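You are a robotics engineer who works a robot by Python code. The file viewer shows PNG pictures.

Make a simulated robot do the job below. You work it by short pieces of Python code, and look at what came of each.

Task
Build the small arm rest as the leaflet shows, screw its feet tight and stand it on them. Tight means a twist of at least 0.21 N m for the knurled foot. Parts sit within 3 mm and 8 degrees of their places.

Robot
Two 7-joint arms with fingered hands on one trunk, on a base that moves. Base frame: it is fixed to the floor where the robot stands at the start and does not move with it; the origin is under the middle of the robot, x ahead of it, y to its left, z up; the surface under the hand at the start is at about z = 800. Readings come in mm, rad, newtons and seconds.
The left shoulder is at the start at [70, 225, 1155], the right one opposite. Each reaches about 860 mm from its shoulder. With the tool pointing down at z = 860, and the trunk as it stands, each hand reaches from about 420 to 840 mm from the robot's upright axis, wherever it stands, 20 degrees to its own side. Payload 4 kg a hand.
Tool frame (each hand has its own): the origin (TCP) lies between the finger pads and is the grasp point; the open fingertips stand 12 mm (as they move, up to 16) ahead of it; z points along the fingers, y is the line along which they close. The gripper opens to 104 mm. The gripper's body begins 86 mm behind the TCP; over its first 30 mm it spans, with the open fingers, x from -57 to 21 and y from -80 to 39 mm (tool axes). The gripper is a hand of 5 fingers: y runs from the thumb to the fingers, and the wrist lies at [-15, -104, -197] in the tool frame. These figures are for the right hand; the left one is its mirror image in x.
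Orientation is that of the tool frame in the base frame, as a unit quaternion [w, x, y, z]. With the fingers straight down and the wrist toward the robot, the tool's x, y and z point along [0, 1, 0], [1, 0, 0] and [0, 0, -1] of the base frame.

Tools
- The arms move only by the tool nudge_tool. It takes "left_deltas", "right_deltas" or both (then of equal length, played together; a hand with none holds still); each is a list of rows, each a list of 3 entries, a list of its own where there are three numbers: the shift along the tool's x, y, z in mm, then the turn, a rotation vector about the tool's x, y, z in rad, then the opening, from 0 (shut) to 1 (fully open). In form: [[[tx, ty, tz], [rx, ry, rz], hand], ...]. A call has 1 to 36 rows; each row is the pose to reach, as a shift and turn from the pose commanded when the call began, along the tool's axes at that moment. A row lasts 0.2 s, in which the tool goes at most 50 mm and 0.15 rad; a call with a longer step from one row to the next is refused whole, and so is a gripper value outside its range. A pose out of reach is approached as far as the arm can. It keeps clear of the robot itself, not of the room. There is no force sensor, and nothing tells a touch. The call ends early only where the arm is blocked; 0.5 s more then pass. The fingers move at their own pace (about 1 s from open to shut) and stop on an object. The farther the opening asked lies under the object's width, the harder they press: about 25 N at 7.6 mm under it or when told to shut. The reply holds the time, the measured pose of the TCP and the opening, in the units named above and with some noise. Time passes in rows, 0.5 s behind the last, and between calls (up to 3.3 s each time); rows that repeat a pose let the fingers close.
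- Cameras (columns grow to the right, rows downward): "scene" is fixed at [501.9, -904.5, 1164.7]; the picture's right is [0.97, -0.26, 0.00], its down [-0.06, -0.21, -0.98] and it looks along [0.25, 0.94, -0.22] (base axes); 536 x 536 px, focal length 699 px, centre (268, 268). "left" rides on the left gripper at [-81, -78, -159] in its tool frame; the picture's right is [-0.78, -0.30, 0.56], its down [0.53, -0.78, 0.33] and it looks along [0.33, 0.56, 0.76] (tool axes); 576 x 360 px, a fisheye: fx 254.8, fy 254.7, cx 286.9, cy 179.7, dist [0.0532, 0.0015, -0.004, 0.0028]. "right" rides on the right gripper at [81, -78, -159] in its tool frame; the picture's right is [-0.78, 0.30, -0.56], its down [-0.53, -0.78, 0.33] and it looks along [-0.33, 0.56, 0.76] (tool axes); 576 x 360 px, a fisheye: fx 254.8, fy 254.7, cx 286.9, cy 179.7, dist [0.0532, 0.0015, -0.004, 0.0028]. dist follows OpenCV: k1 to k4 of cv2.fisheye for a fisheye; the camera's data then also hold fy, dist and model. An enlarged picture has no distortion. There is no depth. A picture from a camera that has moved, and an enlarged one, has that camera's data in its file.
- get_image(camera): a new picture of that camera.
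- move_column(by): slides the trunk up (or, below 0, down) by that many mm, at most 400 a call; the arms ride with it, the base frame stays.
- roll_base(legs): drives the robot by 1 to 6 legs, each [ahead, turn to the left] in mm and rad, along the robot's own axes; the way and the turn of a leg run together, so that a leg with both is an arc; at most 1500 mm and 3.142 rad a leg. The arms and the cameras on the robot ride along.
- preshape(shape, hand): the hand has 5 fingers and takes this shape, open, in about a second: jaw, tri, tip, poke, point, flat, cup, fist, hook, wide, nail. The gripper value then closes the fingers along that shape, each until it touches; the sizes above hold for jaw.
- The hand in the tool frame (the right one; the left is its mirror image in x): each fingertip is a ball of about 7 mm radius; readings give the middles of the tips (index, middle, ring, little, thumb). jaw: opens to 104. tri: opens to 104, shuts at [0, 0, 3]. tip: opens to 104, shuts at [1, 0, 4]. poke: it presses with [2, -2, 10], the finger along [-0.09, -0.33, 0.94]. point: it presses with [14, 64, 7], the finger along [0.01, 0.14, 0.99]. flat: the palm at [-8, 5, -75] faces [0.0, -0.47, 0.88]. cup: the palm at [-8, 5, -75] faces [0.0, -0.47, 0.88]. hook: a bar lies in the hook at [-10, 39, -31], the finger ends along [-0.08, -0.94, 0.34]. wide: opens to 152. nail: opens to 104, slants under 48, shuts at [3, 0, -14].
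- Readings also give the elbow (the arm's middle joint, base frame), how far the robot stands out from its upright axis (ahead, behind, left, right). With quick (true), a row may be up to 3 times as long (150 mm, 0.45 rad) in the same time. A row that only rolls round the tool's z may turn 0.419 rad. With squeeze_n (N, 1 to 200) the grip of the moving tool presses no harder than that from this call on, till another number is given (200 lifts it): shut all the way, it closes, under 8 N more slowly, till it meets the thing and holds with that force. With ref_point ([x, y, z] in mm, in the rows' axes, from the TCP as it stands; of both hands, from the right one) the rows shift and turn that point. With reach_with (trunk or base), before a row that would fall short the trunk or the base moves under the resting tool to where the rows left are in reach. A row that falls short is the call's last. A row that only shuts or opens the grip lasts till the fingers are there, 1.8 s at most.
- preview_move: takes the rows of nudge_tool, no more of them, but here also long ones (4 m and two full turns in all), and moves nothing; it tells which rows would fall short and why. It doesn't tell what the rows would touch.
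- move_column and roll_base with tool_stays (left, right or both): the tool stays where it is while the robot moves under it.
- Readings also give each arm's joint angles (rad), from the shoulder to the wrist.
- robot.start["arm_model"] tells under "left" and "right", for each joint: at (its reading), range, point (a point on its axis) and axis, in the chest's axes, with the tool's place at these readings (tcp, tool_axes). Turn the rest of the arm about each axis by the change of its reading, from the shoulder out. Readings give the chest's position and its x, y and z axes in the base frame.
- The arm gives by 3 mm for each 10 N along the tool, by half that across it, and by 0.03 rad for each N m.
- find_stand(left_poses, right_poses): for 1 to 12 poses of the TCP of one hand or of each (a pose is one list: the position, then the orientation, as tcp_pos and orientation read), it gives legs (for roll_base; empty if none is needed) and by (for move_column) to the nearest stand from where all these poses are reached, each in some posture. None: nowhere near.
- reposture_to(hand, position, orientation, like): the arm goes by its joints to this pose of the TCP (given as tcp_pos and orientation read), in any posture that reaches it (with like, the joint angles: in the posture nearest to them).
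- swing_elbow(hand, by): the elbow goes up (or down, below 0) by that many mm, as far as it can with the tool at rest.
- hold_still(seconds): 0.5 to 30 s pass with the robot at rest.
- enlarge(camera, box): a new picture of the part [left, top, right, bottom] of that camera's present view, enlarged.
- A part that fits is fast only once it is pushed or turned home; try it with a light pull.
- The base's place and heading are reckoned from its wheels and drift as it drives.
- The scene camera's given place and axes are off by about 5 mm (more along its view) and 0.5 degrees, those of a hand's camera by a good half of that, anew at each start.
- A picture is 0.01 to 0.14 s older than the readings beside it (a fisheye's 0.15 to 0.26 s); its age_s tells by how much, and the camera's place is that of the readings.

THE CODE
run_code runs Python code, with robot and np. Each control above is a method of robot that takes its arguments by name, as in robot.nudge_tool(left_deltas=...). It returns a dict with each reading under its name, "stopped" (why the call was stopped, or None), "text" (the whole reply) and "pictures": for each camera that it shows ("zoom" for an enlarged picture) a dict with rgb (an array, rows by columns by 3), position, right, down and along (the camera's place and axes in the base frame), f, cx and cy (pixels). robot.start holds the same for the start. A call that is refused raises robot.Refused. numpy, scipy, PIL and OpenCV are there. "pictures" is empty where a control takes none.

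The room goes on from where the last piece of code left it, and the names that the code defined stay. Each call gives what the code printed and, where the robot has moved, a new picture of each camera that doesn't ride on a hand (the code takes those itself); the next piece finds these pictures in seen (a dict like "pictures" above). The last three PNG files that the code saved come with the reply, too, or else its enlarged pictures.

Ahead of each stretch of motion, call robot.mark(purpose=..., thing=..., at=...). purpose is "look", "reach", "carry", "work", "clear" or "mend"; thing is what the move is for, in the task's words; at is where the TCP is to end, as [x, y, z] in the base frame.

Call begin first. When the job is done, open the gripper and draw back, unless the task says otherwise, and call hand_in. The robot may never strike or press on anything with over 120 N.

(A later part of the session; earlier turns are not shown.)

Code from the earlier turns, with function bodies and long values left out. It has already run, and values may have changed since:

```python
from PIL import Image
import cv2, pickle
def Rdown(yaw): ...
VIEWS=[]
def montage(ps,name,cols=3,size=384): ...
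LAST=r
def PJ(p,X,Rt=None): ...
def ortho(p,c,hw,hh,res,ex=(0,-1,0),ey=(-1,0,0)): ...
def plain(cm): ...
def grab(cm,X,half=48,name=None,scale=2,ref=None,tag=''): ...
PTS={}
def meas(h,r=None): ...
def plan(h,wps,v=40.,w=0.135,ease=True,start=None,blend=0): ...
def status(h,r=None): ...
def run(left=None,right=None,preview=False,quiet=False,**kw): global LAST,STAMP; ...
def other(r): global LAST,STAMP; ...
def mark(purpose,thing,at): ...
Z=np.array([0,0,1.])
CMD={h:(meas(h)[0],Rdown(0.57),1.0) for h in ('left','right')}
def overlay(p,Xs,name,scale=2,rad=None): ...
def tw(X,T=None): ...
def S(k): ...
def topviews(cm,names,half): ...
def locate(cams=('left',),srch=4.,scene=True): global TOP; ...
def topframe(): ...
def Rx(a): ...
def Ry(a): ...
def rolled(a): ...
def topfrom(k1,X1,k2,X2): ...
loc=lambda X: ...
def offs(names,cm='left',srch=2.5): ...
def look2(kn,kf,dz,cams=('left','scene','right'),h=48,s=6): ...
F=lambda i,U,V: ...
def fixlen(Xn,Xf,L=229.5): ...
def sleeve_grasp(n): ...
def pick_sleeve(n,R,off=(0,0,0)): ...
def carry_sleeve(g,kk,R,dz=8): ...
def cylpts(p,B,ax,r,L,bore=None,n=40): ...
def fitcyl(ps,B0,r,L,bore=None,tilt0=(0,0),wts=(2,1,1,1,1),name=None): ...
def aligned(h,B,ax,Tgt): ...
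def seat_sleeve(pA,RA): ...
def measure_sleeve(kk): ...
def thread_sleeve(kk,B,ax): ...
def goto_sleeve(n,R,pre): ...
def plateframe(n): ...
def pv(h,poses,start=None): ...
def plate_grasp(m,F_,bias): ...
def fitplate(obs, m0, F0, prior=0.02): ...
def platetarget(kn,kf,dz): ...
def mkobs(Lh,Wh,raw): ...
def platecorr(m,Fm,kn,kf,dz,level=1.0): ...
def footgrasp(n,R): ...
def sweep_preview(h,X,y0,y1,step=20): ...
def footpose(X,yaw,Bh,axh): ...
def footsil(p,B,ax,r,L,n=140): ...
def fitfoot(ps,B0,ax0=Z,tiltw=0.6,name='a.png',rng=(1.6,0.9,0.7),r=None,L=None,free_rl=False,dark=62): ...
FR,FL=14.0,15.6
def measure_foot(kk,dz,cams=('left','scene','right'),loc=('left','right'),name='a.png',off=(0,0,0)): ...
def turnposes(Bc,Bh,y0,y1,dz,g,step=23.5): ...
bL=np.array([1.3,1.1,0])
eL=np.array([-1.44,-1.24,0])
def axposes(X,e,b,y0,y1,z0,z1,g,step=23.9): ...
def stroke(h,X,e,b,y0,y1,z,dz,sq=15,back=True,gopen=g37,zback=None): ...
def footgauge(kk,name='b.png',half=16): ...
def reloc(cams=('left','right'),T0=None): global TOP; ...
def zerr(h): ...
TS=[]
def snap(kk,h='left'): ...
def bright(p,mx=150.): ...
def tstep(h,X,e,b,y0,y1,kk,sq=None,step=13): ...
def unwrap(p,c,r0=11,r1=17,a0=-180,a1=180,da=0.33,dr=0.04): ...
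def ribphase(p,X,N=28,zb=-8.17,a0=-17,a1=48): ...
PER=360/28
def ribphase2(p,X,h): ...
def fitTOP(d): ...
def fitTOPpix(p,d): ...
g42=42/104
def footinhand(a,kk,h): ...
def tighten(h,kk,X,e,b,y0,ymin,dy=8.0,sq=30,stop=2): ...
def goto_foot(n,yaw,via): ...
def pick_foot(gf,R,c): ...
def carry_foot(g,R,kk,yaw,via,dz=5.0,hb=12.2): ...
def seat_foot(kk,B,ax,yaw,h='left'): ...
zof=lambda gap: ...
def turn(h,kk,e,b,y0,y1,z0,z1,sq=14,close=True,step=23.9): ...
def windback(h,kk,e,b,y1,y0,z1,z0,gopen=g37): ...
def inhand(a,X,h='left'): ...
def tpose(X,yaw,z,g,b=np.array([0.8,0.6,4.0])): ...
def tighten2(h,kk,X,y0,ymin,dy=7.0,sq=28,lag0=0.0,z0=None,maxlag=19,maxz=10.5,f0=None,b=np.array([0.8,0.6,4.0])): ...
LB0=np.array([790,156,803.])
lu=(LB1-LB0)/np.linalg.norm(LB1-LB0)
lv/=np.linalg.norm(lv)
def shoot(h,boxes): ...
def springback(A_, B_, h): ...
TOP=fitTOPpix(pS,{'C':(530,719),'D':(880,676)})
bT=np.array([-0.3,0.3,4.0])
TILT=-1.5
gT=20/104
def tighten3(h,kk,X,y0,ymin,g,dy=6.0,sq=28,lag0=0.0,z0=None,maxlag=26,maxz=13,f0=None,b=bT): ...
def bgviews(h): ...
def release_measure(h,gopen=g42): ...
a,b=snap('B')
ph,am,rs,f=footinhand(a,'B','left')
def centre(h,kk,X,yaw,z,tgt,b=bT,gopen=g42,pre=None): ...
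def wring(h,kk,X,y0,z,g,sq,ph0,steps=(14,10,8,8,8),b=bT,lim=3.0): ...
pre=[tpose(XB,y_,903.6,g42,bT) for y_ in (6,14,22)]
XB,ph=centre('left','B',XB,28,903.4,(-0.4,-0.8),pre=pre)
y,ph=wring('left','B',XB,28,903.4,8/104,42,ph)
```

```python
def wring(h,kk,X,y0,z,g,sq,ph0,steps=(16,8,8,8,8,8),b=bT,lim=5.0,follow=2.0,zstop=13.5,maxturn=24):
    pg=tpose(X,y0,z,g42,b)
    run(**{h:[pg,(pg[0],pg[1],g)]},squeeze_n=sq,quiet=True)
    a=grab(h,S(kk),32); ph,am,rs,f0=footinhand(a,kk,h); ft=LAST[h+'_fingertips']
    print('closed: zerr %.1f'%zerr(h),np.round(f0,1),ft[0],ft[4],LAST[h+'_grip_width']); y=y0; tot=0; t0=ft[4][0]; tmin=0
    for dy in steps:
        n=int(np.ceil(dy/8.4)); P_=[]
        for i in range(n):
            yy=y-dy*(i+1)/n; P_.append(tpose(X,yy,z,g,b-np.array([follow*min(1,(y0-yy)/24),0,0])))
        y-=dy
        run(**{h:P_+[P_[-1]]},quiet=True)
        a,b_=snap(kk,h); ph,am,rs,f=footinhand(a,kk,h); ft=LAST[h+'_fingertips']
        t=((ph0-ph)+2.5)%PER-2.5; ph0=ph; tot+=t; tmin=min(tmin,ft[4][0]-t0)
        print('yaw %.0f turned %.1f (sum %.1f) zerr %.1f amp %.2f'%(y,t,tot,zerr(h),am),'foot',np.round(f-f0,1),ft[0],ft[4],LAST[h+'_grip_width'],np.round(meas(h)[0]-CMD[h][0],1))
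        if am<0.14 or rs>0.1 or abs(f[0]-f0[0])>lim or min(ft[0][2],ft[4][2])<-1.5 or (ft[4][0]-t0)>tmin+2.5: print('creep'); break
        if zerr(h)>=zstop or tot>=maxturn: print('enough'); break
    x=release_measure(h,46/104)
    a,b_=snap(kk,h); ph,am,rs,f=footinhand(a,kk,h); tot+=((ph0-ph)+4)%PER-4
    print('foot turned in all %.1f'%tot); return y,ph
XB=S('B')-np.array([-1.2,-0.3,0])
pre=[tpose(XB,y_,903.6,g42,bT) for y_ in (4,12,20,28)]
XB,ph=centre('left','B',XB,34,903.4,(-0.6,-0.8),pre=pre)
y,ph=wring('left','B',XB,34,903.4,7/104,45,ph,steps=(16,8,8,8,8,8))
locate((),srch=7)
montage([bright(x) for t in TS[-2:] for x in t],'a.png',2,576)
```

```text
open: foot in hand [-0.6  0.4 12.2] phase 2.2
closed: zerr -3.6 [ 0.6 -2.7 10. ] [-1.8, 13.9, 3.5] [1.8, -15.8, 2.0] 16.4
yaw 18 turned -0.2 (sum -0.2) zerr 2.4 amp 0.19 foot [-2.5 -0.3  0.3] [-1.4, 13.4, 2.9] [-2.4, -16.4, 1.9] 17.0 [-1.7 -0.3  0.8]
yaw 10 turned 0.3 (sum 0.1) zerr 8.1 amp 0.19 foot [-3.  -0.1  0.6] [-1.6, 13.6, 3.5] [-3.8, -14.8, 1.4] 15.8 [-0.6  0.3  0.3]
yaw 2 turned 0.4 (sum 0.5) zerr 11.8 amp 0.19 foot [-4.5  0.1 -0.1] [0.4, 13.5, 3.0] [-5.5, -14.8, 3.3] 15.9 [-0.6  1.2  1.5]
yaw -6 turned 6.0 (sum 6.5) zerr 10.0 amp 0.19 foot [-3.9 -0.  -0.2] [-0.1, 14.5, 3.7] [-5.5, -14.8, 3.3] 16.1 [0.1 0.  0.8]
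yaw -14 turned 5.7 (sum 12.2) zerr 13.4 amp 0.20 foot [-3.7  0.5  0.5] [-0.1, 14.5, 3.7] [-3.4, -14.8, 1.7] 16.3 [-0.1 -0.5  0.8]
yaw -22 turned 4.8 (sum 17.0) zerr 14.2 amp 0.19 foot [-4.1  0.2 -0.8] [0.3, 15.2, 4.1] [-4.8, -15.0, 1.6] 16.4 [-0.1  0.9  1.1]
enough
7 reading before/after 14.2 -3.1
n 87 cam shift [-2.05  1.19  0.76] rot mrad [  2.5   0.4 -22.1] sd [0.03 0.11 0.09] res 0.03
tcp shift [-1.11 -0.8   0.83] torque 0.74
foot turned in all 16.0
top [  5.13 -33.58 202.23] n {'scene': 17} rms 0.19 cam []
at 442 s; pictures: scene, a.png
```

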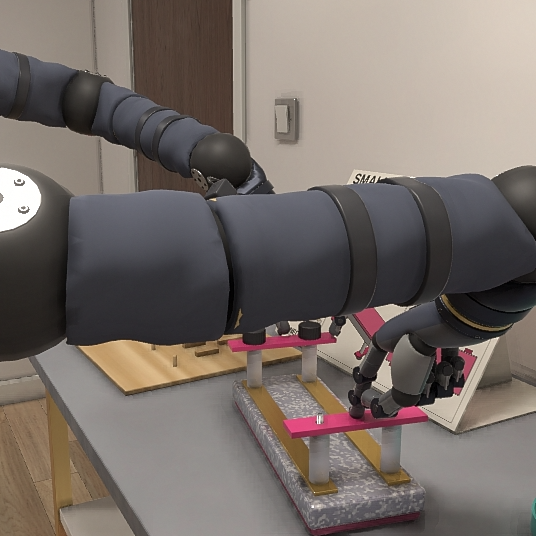

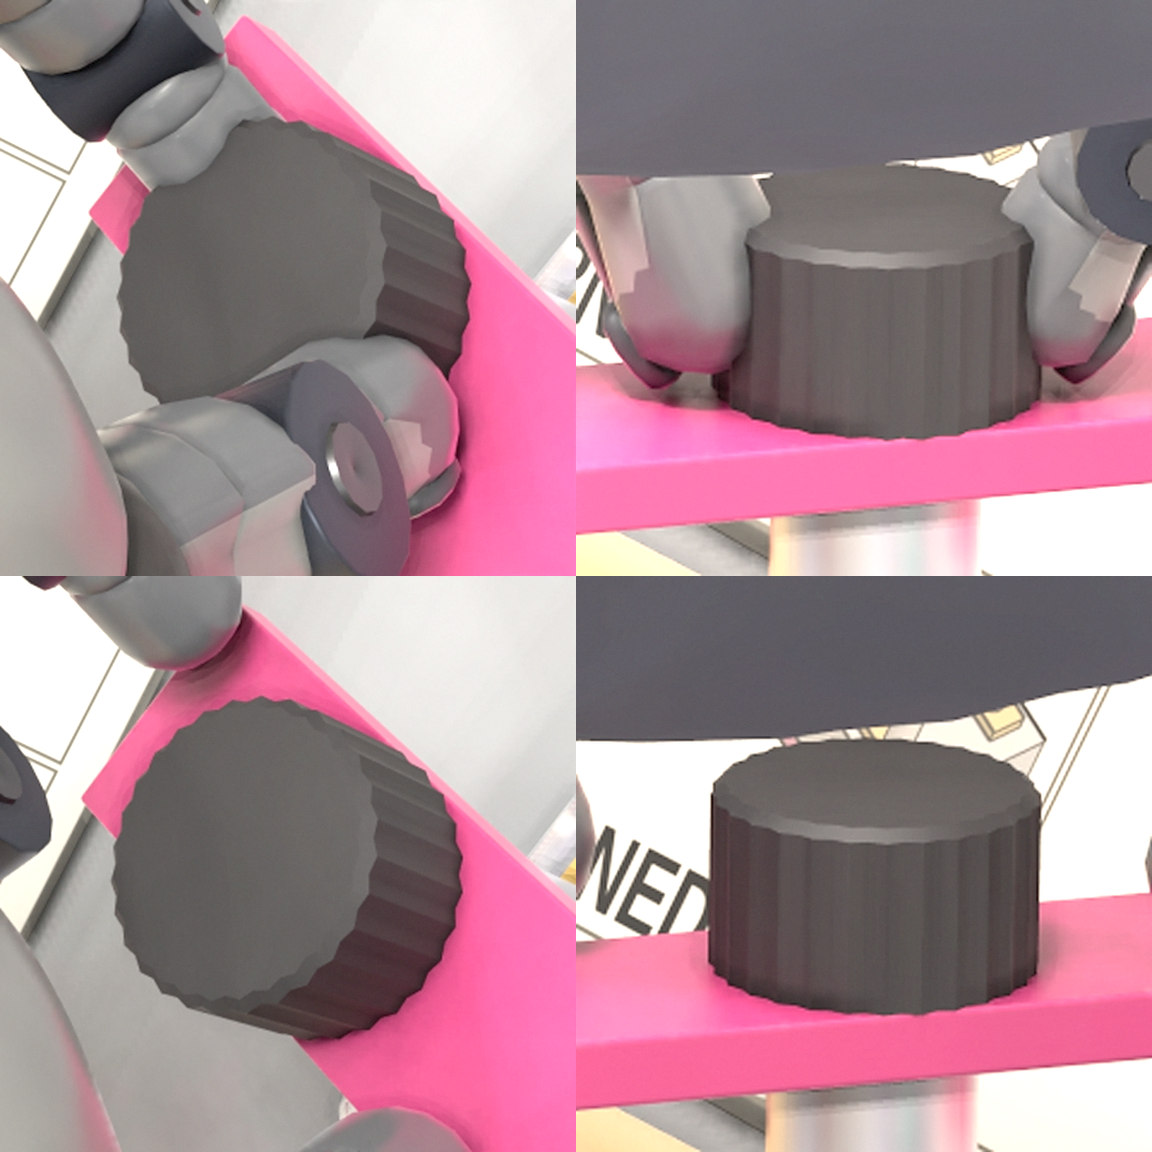

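```python
pc,Rc,g=CMD['left']
XA=S('A')-np.array([-1.2,-0.3,0])
pg=tpose(XA,34,903.4,g42,bT)
mark('reach','knurled foot',pg[0])
pre=plan('left',[(pc+Z*20,Rdown(-14)@Rx(TILT),g42,14),(pg[0]+Z*20,pg[1],g42,25),(pg[0]+Z*4,pg[1],g42,9)],w=0.145,blend=0.5)
XA,ph=centre('left','A',XA,34,903.4,(-0.6,-0.8),pre=pre)
mark('work','knurled foot',pg[0])
y,ph=wring('left','A',XA,34,903.4,7/104,45,ph,steps=(16,8,8,8,8,8),zstop=12.5,maxturn=16)
locate((),srch=7)
montage([bright(x) for t in TS[-2:] for x in t],'a.png',2,576)
```

```text
open: foot in hand [-1.5  0.3 10.3] phase 9.0
closed: zerr -3.6 [-0.4 -1.6  8.9] [-1.5, 17.9, 4.1] [-0.6, -16.9, 1.0] 20.3
yaw 18 turned -0.1 (sum -0.1) zerr 4.1 amp 0.19 foot [-1.7 -1.   1.1] [-0.8, 14.0, 3.2] [-3.5, -16.1, 2.3] 16.9 [-0.1 -1.4  0.8]
yaw 10 turned 0.7 (sum 0.6) zerr 5.2 amp 0.19 foot [-2.8 -1.6 -1.2] [0.5, 14.0, 4.0] [-5.5, -15.5, 2.3] 16.9 [ 0.5 -0.1  1.3]
yaw 2 turned 0.5 (sum 1.1) zerr 16.0 amp 0.20 foot [-3.3 -0.7  0.7] [0.5, 14.0, 4.0] [-5.5, -15.5, 2.3] 16.3 [-0.6  2.   0.4]
enough
9 reading before/after 16.0 -0.9
n 167 cam shift [-0.48  0.02  1.79] rot mrad [ -1.2   8.2 -14.1] sd [0.03 0.08 0.06] res 0.033
tcp shift [-0.61 -1.28  1.04] torque 0.47
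foot turned in all 0.5
top [  5.32 -34.   199.5 ] n {'scene': 17} rms 0.2 cam []
at 452 s; pictures: scene, a.png
```

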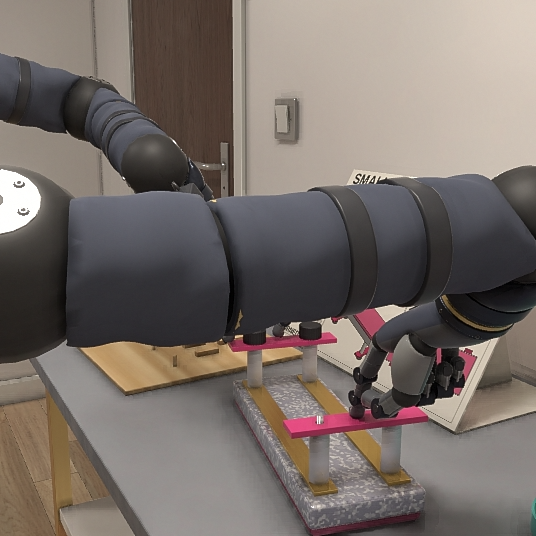

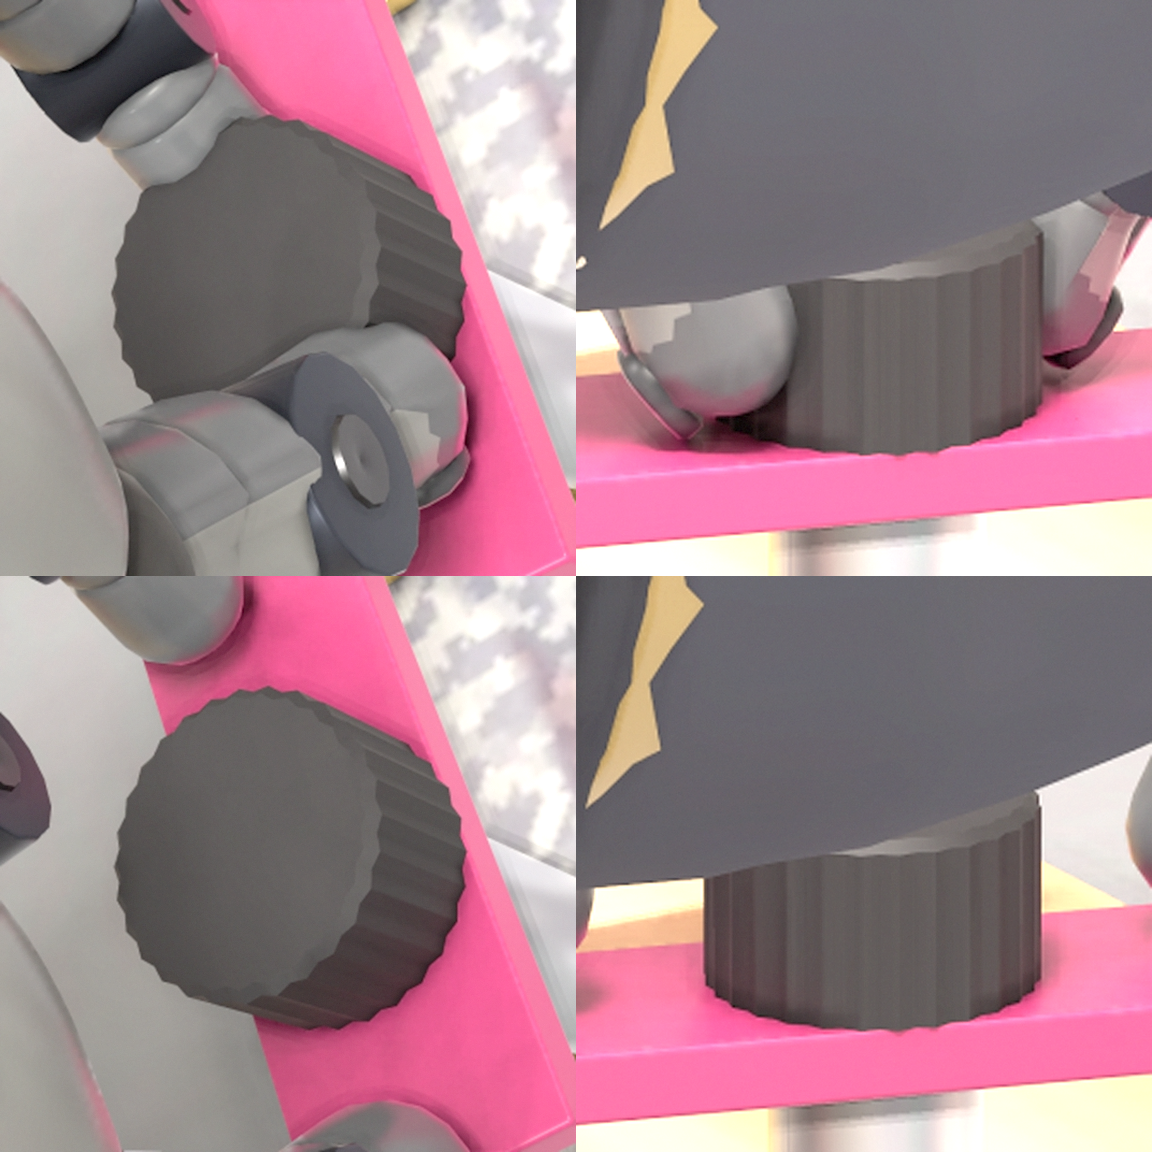

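```python
REL={}
for kk in 'AB':
    pa=grab('left',S(kk),32); r_=ribphase(pa,S(kk)); REL[kk]=(r_[0]-np.degrees(TOP[2]))%PER; print(kk,np.round(r_[:3],2),REL[kk])
pc,Rc,g=CMD['left']
mark('clear','knurled foot',pc+Z*45)
run(left=[(pc+Z*8,Rc,g),(pc+Z*24,Rc,g),(pc+Z*42+np.array([-4,14,0]),Rc,g)],squeeze_n=10)
other(robot.preshape(shape='tri',hand='left')); CMD['left']=(CMD['left'][0],CMD['left'][1],1.0)
print({k:np.round(S(k),1) for k in 'ABCD'})
for yw in (-20,-40,-60):
    pv('left',[(np.array([720,-250,950.]),Rdown(yw)),(S('D')+Z*20,Rdown(yw)),(S('D')+Z*7,Rdown(yw))])
pv('left',[(np.array([650,150,950.]),Rdown(-40)),(PTS['f3']+Z*30,Rdown(-73)),(PTS['f3']-Z*3,Rdown(-73))])
pL=grab('left',(PTS['f3']+PTS['f4'])/2,30) if 0<PJ(plain('left'),PTS['f3'])[0]<576 else None
# top view of the tray from the first pictures
print([ (v['cam'],v.get('tag'),v['stamp']) for v in VIEWS if isinstance(v,dict) and v.get('tag') in ('f3','f4')][:20])
```

```text
A [8.42 0.19 0.02] 9.84986591107123
B [11.63  0.19  0.02] 0.20254825707892188
left tcp [ 685.6 -113.8  946.9] err [-0.62 -0.7   1.5 ] rot err mrad [-0.42  0.71 -3.8 ] grip 46.5 elbow [515.8, 199.9, 1181.2] chest z 1233.3 t 453.4
{'A': array([ 688.9, -129.9,  900.5]), 'B': array([ 758.6, -128.4,  900.5]), 'C': array([ 694.1, -359.4,  900.5]), 'D': array([ 763.8, -357.5,  900.5])}
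every row is in reach
every row is in reach
every row is in reach
every row is in reach
[('left', 'f3', 0), ('left', 'f4', 0), ('right', 'f3', 0), ('right', 'f4', 0), ('scene', 'f3', 0), ('scene', 'f4', 0), ('left', 'f3', 1), ('left', 'f4', 1)]
at 454 s; pictures: scene, 2023_zoom.png, 2025_zoom.png, 2034_zoom.png
```

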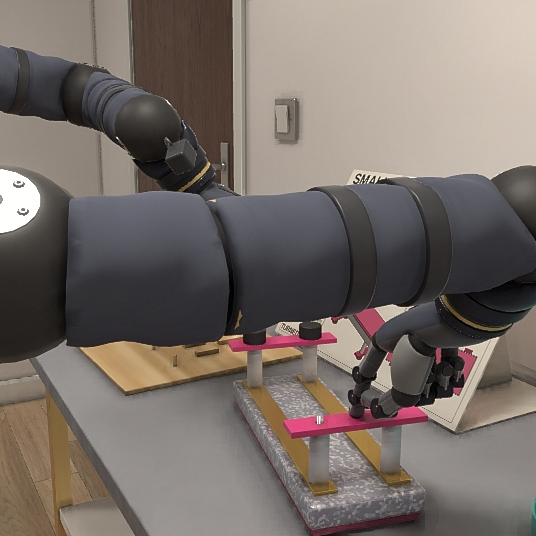

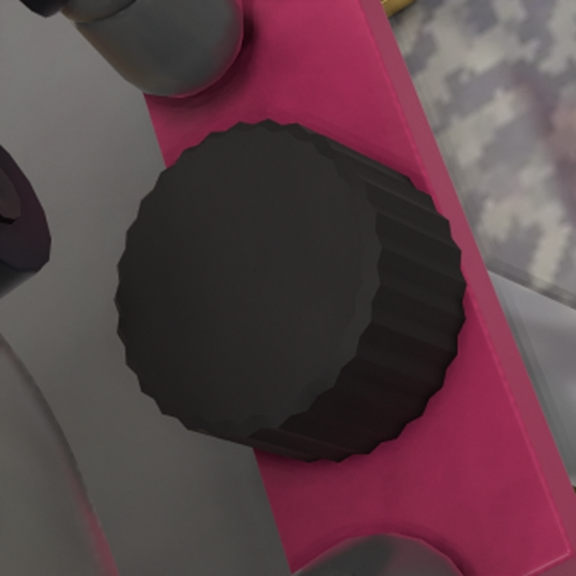

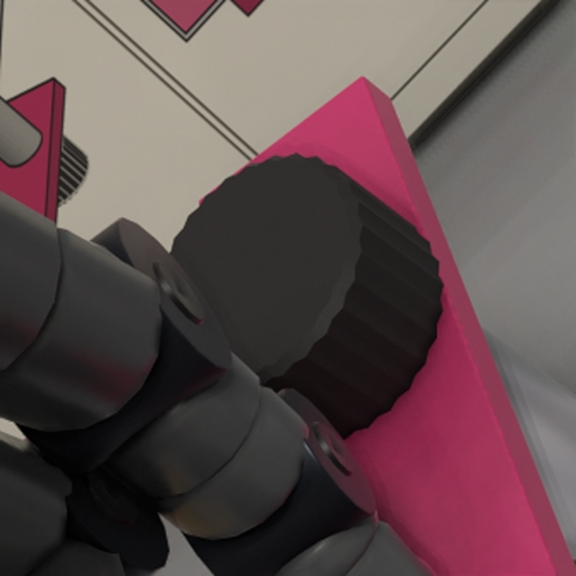

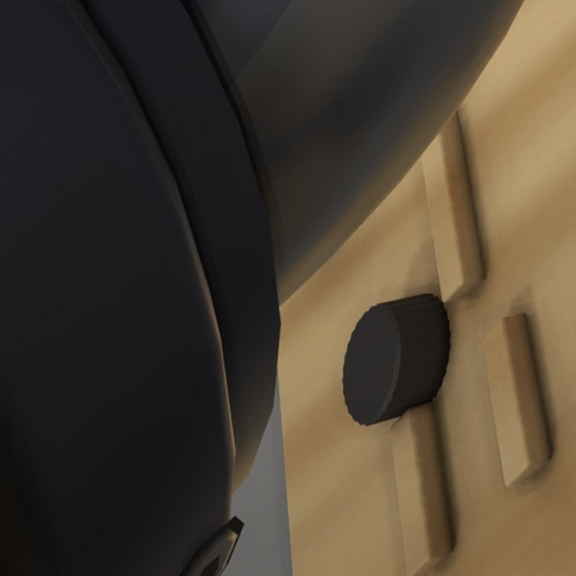

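```python
c3=PTS['f3'].copy(); c3[2]=816.3
ims=[]
for p in [pL]+[v for v in VIEWS if isinstance(v,dict) and v.get('tag')=='f3' and v['cam']=='left']:
    I,ok,f_=ortho(p,c3,70,70,0.25)
    I=np.ascontiguousarray(I).astype(np.uint8); n=I.shape[0]
    print(f_(n/2+40,n/2)-c3,f_(n/2,n/2+40)-c3)
    cv2.circle(I,(n//2,n//2),56,(0,255,0),1); cv2.circle(I,(n//2,n//2),int(36*4),(255,255,0),1); ims.append(I)
montage(ims,'a.png',2,560)
```

```text
[  0. -10.   0.] [-10.   0.   0.]
[  0. -10.   0.] [-10.   0.   0.]
[  0. -10.   0.] [-10.   0.   0.]
at 454 s; pictures: a.png
```

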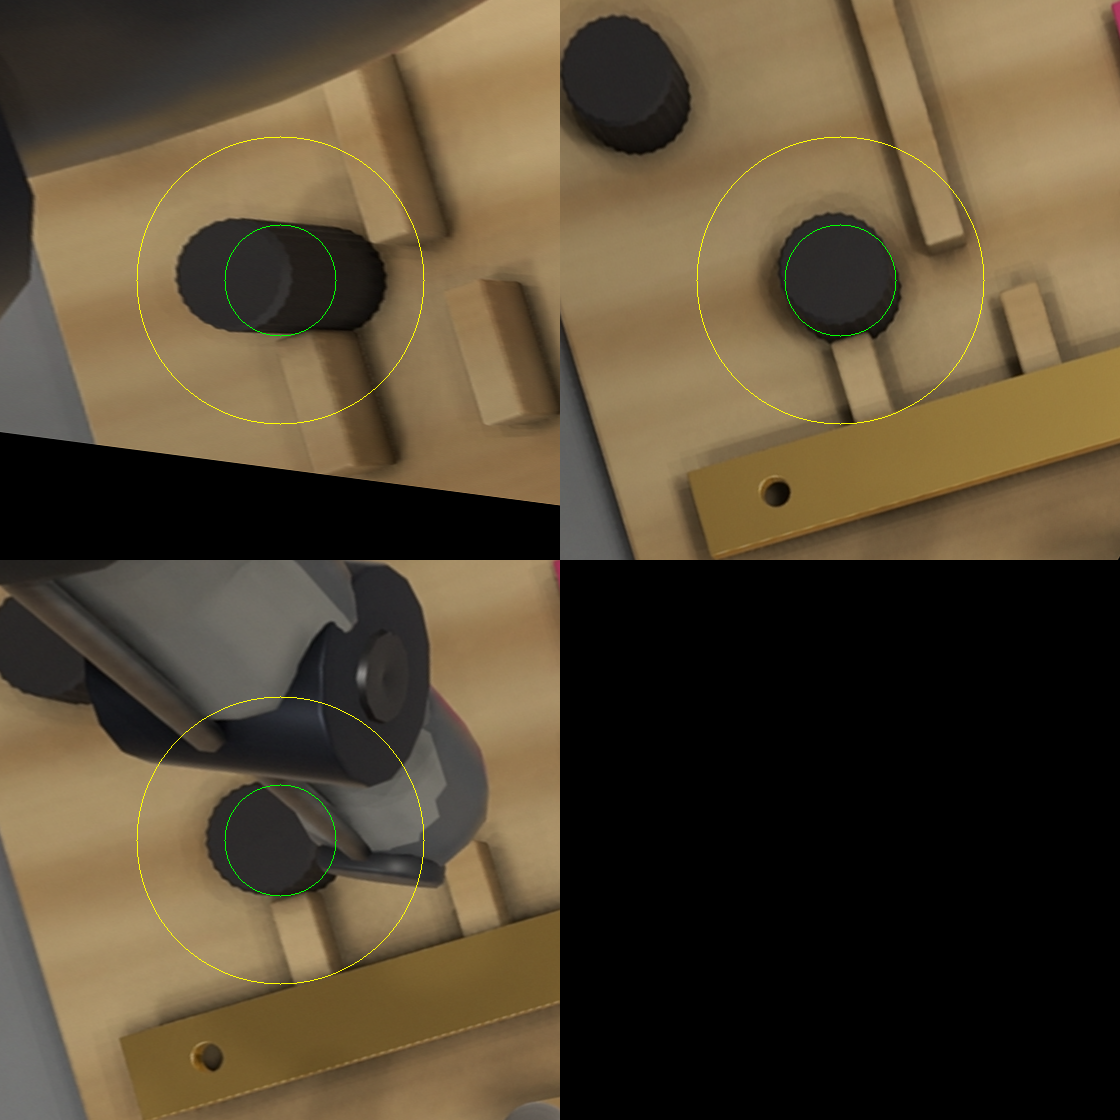

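```python
g38=38/104
RF=Rdown(68); gf=PTS['f3']+np.array([0.9,0.9,0]); gf[2]=821.8
mark('reach','knurled foot',gf)
Lp=plan('left',[(np.array([660,80,950.]),Rdown(35),0.6),(gf+np.array([4,-15,70.]),RF,g38),(gf+Z*23,RF,g38,20)],v=46,blend=1.0); Lp+=[Lp[-1]]
pr_,Rr_,gr_=CMD['right']
Rp=plan('right',[(pr_+Z*30,Rr_,1.0,15),(np.array([690,-545,1150.]),Rdown(15),1.0)],v=42,blend=1.0)
print(len(Lp),len(Rp)); run(left=Lp,right=Rp,preview=True)
```

```text
14 14
14 rows: every row is in reach
left fingertips at the last pose, as now bent (base frame): [[664.0, 316.0, 842.0], [649.0, 327.0, 842.0], [610.0, 271.0, 902.0], [600.0, 276.0, 908.0], [613.0, 214.0, 844.0]]
right fingertips at the last pose, as now bent (base frame): [[747.0, -515.0, 1150.0], [686.0, -556.0, 1207.0], [687.0, -571.0, 1213.0], [690.0, -583.0, 1217.0], [715.0, -519.0, 1177.0]]
at 454 s; pictures: scene
```

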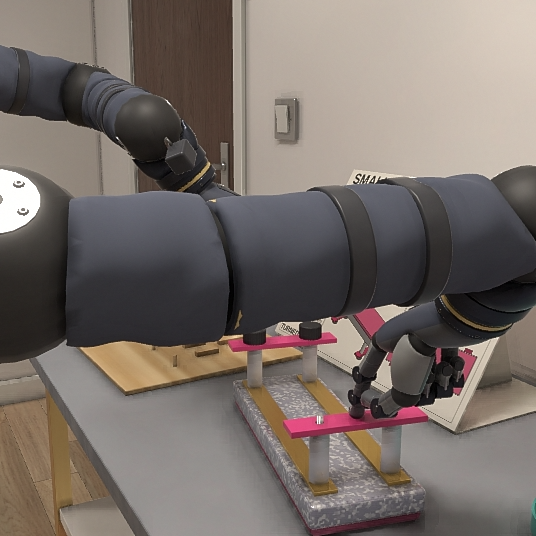

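```python
run(left=Lp,right=Rp)
def check_foot(n):
    pL=grab('left',PTS[n]-8*Z,55)
    B0=PTS[n].copy(); B0[2]=808.2
    ph,am,rs,az,c=ribphase(pL,B0,zb=0,a0=-35,a1=35)
    print('seen offset',np.round(c,2),'amp',round(am,2),'res',round(rs,2))
    tp,tR=meas('left')[:2]
    overlay(pL,[B0+c+FL*Z,B0+c]+[(tp+tR@np.array(LAST['left_fingertips'][i]))*[1,1,0]+816*Z for i in (0,1,4)],'a.png',2); return c
c=check_foot('f3')
```

```text
left tcp [637.1 269.7 845.5] err [-0.19 -0.15  0.7 ] rot err mrad [-2.35 -1.58 -4.54] grip 38.1 elbow [361.5, 355.4, 1171.8] chest z 1235.0 t 458.2
right tcp [ 689.8 -544.2 1151.3] err [-0.2  0.8  1.3] rot err mrad [ 0.37 -2.81 -3.61] grip 0.0 elbow [347.7, -681.4, 1178.9] chest z 1235.0 t 458.2
seen offset [0.71 0.87 0.  ] amp 0.18 res 0.03
at 458 s; pictures: scene, a.png
```

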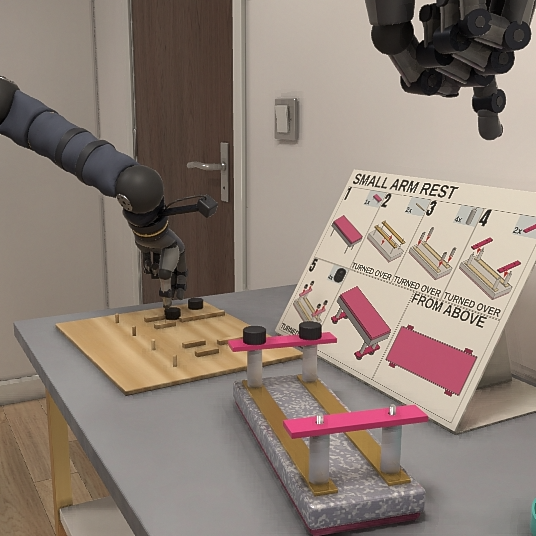

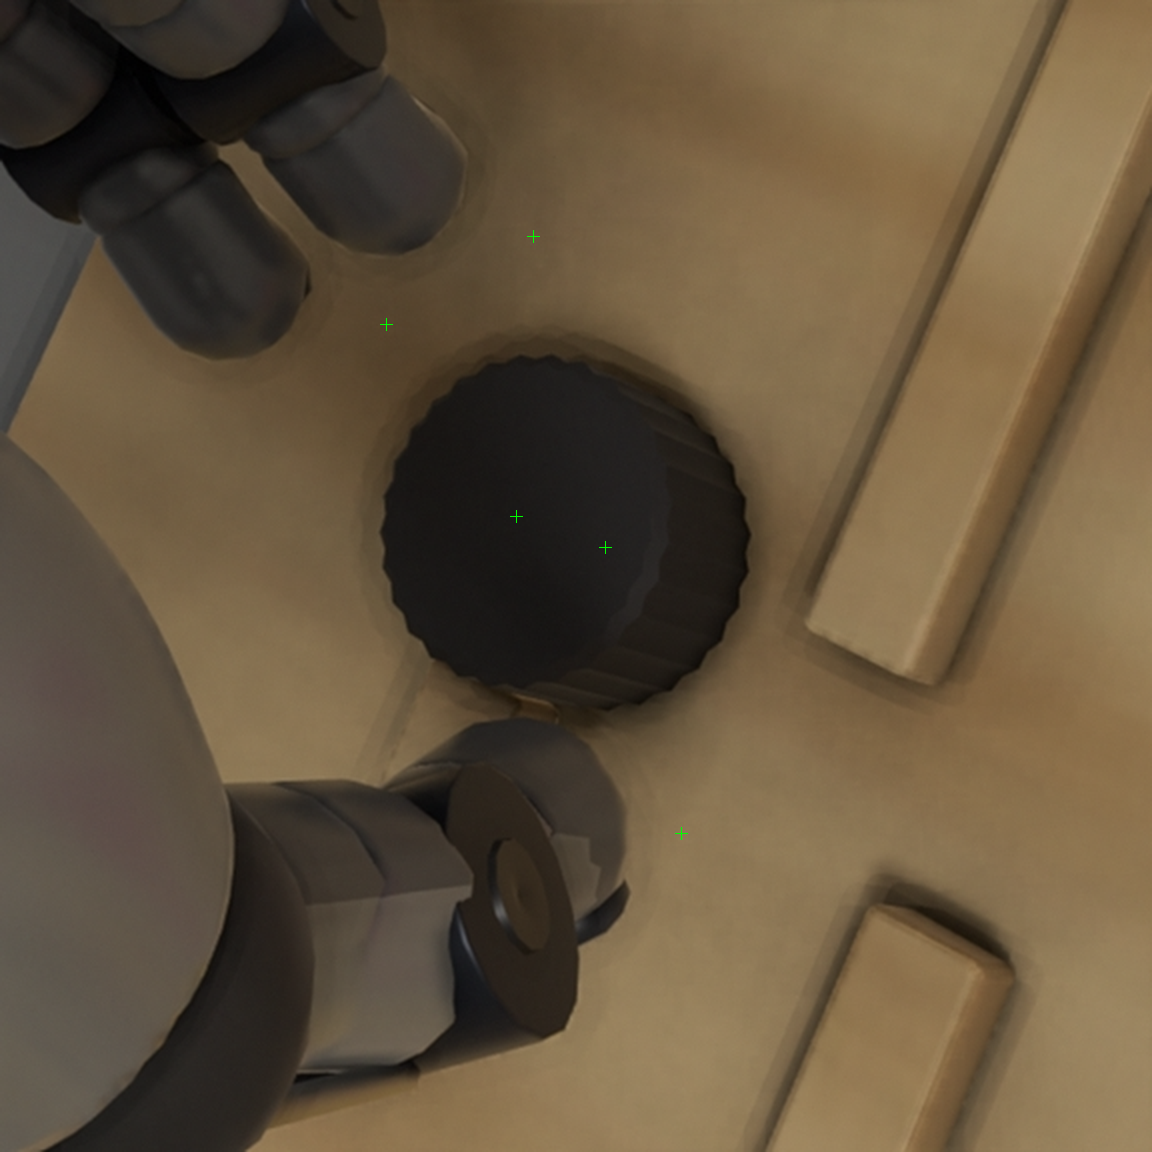

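```python
g=pick_foot(gf,RF,c*0.5)
carry_foot(g,RF,'D',-20,[((690,20,952),Rdown(25)),((740,-250,950),Rdown(-15))])
reloc()
B,ax=measure_foot('D',6,loc=None)
```

```text
left tcp [636.1 269.5 823.3] err [-1.41 -0.61  1.5 ] rot err mrad [-2.35 -1.58 -4.54] grip 22.4 elbow [367.4, 351.5, 1162.8] chest z 1235.0 t 460.2
[[-9.3, 17.8, 4.0], [8.0, 16.1, 3.6], [-0.4, -19.4, 3.4]]
left tcp [ 761.9 -359.1  919.1] err [-1.63 -1.6   1.43] rot err mrad [ 0.66 -4.42 -3.56] grip 22.1 elbow [523.6, -37.3, 1164.3] chest z 1234.7 t 465.3
top [  5.32 -33.99 199.53] n {'scene': 16} rms 0.16 cam []
top [  5.32 -33.99 199.42] n {'scene': 17, 'left': 10, 'right': 13} rms 0.29 cam [ 0.47 -0.4  -0.46 -1.32 -0.52  0.54  0.01  0.24  0.23  1.44 -0.22  0.09]
n [80, 94, 92] med res 0.17 r,L [13.98 15.6 ]
bottom [-2.69 -3.81  4.73] tilt deg [-0.97 -0.07]
at 465 s; pictures: scene, a.png
```

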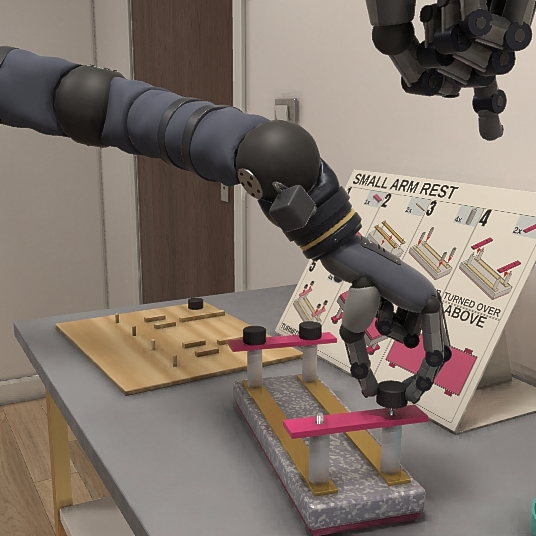

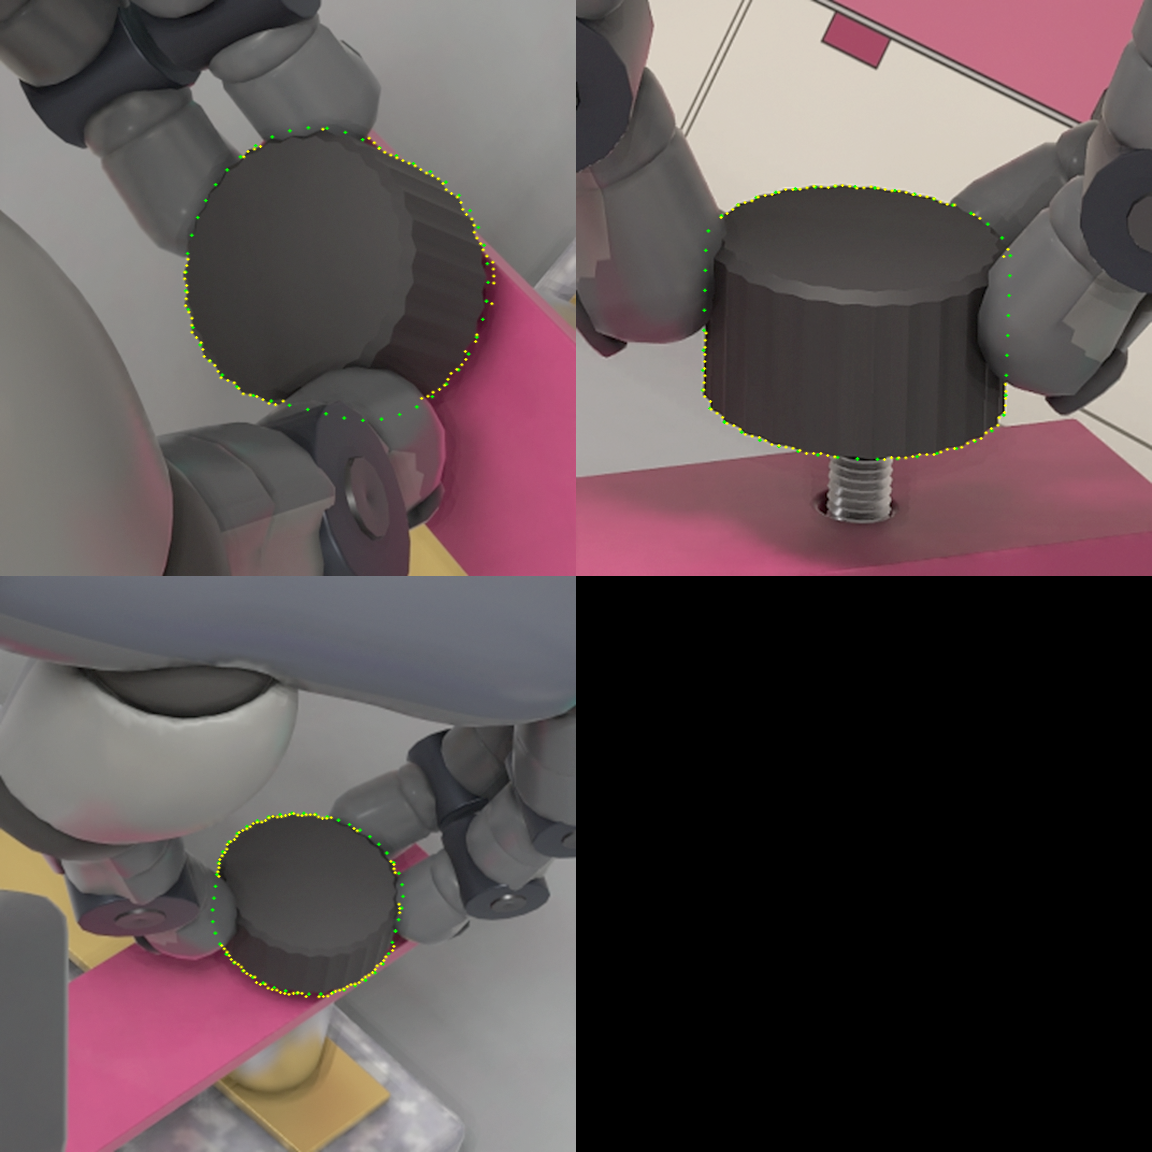

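```python
import inspect
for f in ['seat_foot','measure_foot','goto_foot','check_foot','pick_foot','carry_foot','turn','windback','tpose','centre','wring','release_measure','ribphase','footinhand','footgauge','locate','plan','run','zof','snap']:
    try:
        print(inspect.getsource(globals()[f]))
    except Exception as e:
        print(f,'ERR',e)
```

```text
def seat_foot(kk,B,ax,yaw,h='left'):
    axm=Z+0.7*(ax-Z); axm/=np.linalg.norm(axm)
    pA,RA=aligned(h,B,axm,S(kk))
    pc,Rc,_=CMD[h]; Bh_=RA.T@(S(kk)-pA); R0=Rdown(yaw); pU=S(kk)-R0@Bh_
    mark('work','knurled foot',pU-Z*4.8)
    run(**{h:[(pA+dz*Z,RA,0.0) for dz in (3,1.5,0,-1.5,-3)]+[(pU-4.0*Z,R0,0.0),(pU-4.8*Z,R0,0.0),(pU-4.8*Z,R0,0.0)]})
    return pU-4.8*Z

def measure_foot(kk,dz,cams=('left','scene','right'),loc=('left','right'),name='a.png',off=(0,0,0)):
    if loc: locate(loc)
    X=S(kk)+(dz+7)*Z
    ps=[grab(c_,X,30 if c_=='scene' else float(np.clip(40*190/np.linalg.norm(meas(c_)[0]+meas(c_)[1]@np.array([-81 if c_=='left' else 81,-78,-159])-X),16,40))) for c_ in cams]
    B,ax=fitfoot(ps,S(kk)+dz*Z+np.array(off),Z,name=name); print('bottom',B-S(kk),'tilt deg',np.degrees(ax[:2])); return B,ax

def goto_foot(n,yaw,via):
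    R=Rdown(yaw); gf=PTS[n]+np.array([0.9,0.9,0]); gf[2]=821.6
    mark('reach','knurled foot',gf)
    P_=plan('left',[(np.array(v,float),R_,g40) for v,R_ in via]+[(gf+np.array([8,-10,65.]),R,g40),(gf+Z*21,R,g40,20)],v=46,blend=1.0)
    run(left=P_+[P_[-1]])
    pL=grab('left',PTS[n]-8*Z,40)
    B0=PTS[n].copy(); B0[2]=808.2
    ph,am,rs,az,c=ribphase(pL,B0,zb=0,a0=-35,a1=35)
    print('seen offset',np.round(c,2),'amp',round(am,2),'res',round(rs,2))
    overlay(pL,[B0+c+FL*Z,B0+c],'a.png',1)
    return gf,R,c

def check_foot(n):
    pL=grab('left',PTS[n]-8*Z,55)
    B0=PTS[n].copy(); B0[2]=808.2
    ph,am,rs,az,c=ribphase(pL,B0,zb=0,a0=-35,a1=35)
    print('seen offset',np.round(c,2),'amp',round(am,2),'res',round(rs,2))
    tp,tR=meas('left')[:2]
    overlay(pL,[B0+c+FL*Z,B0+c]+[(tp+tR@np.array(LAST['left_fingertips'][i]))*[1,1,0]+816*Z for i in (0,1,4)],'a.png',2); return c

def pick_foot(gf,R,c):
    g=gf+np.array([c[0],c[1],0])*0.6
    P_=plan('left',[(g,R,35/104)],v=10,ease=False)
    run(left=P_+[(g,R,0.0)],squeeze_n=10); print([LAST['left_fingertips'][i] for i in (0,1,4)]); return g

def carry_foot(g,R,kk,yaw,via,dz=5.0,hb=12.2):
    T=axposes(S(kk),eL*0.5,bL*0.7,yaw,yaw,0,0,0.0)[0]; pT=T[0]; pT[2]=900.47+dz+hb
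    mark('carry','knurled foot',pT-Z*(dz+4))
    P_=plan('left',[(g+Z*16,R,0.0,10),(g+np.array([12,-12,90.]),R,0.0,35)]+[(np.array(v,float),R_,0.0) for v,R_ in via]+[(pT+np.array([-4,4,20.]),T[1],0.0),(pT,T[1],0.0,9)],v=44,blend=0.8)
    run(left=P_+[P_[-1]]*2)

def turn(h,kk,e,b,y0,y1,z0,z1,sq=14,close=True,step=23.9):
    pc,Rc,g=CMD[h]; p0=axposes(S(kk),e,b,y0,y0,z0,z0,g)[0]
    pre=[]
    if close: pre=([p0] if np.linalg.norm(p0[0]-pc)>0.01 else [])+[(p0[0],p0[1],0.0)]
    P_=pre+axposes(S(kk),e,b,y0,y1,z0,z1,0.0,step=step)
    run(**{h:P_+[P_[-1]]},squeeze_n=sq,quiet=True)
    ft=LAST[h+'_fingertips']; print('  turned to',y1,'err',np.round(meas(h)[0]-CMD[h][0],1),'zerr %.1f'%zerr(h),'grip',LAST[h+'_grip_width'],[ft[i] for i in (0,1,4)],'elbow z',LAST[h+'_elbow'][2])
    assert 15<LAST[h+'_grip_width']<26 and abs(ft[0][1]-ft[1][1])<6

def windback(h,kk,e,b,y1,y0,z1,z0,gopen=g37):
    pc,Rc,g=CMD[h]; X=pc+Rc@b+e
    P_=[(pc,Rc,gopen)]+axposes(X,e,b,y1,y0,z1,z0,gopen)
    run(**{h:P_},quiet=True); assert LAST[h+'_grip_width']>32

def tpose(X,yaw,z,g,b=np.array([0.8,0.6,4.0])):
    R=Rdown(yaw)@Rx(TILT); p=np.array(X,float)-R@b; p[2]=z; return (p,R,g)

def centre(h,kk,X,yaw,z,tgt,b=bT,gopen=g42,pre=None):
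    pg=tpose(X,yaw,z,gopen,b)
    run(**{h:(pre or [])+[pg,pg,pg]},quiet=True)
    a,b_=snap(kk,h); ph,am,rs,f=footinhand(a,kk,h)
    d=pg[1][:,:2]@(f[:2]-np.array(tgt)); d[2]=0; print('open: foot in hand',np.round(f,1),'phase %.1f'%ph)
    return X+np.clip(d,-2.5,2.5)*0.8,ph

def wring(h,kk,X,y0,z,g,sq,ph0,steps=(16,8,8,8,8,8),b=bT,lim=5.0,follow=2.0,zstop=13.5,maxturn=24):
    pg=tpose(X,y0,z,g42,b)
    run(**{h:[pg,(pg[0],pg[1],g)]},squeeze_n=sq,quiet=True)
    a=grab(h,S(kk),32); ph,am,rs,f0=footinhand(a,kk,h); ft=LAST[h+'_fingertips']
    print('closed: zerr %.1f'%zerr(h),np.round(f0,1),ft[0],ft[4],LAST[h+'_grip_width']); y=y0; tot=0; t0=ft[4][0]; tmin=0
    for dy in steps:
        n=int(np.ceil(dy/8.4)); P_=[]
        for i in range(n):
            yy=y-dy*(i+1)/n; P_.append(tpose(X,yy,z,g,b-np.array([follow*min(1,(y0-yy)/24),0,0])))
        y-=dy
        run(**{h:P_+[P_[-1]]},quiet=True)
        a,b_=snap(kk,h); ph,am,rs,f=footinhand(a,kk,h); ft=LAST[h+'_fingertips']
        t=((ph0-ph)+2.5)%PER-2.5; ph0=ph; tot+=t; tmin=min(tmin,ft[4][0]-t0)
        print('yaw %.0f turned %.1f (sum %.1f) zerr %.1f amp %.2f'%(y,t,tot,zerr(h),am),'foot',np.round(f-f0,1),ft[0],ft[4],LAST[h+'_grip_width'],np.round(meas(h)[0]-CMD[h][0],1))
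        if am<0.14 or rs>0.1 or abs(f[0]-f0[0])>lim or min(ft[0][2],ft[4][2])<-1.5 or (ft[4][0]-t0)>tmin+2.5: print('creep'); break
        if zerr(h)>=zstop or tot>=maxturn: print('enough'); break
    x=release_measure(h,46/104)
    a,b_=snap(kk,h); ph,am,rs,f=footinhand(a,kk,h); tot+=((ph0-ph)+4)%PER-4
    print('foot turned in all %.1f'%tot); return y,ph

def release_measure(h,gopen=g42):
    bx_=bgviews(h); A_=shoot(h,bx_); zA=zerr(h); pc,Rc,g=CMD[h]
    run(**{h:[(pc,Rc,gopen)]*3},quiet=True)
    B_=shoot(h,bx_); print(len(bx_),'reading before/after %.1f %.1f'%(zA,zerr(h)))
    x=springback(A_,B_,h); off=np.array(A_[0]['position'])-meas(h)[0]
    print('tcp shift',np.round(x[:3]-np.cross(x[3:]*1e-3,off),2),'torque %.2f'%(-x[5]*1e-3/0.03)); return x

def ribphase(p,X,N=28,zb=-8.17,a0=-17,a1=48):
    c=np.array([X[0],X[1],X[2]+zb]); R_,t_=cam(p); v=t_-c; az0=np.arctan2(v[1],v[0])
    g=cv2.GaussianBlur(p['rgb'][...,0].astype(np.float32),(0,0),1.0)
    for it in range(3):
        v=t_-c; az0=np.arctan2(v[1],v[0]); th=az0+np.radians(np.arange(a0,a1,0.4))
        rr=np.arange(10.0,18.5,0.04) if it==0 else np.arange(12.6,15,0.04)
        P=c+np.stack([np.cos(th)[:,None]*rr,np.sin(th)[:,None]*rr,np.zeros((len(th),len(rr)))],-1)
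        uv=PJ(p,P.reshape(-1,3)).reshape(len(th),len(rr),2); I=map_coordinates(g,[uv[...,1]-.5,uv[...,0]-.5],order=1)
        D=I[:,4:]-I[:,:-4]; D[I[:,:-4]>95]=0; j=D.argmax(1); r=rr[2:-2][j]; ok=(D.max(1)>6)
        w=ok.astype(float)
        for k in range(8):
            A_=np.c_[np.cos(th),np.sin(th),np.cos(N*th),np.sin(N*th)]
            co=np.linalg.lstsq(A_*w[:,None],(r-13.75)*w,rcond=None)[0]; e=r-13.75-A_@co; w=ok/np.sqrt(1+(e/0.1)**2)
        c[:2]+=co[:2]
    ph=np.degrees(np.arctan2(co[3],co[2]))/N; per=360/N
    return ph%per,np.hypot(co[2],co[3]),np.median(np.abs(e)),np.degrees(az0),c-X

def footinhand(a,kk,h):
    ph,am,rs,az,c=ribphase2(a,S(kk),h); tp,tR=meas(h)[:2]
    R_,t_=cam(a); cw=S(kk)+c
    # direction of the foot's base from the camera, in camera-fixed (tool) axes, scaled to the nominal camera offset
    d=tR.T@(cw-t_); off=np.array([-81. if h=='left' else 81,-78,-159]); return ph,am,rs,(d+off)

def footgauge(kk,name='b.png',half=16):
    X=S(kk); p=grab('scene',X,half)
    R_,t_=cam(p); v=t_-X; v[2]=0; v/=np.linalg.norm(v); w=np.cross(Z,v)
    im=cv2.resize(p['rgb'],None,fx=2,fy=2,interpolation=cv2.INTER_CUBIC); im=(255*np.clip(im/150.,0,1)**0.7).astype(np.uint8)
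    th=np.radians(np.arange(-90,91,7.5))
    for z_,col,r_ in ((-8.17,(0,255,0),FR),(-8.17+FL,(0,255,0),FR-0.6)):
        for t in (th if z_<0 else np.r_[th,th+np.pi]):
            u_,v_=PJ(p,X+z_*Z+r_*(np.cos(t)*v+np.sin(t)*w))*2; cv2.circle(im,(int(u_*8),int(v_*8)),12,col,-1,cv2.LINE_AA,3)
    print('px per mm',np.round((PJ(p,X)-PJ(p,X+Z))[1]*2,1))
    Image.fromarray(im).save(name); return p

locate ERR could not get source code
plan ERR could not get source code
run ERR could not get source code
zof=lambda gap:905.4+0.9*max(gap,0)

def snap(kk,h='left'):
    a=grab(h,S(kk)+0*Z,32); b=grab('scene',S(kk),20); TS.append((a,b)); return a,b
at 465 s; pictures: none, as the robot has not moved
```

```python
status() if 'status' in globals() else None
B,ax=measure_foot('D',5.0,loc=('left','right'),off=(-2.5,-3.5,0))
p=plain('scene'); Image.fromarray(p['rgb']).resize((1072,1072),Image.LANCZOS).save('b.png')
print(TOP, S('D'), S('C'))
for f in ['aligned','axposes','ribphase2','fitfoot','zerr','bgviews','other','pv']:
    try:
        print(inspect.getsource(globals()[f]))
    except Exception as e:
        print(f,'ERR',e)
print(eL,bL,bT,TILT)
```

```text
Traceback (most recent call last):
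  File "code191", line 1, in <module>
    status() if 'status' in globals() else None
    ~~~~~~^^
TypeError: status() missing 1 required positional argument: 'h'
at 465 s; pictures: none, as the robot has not moved
```

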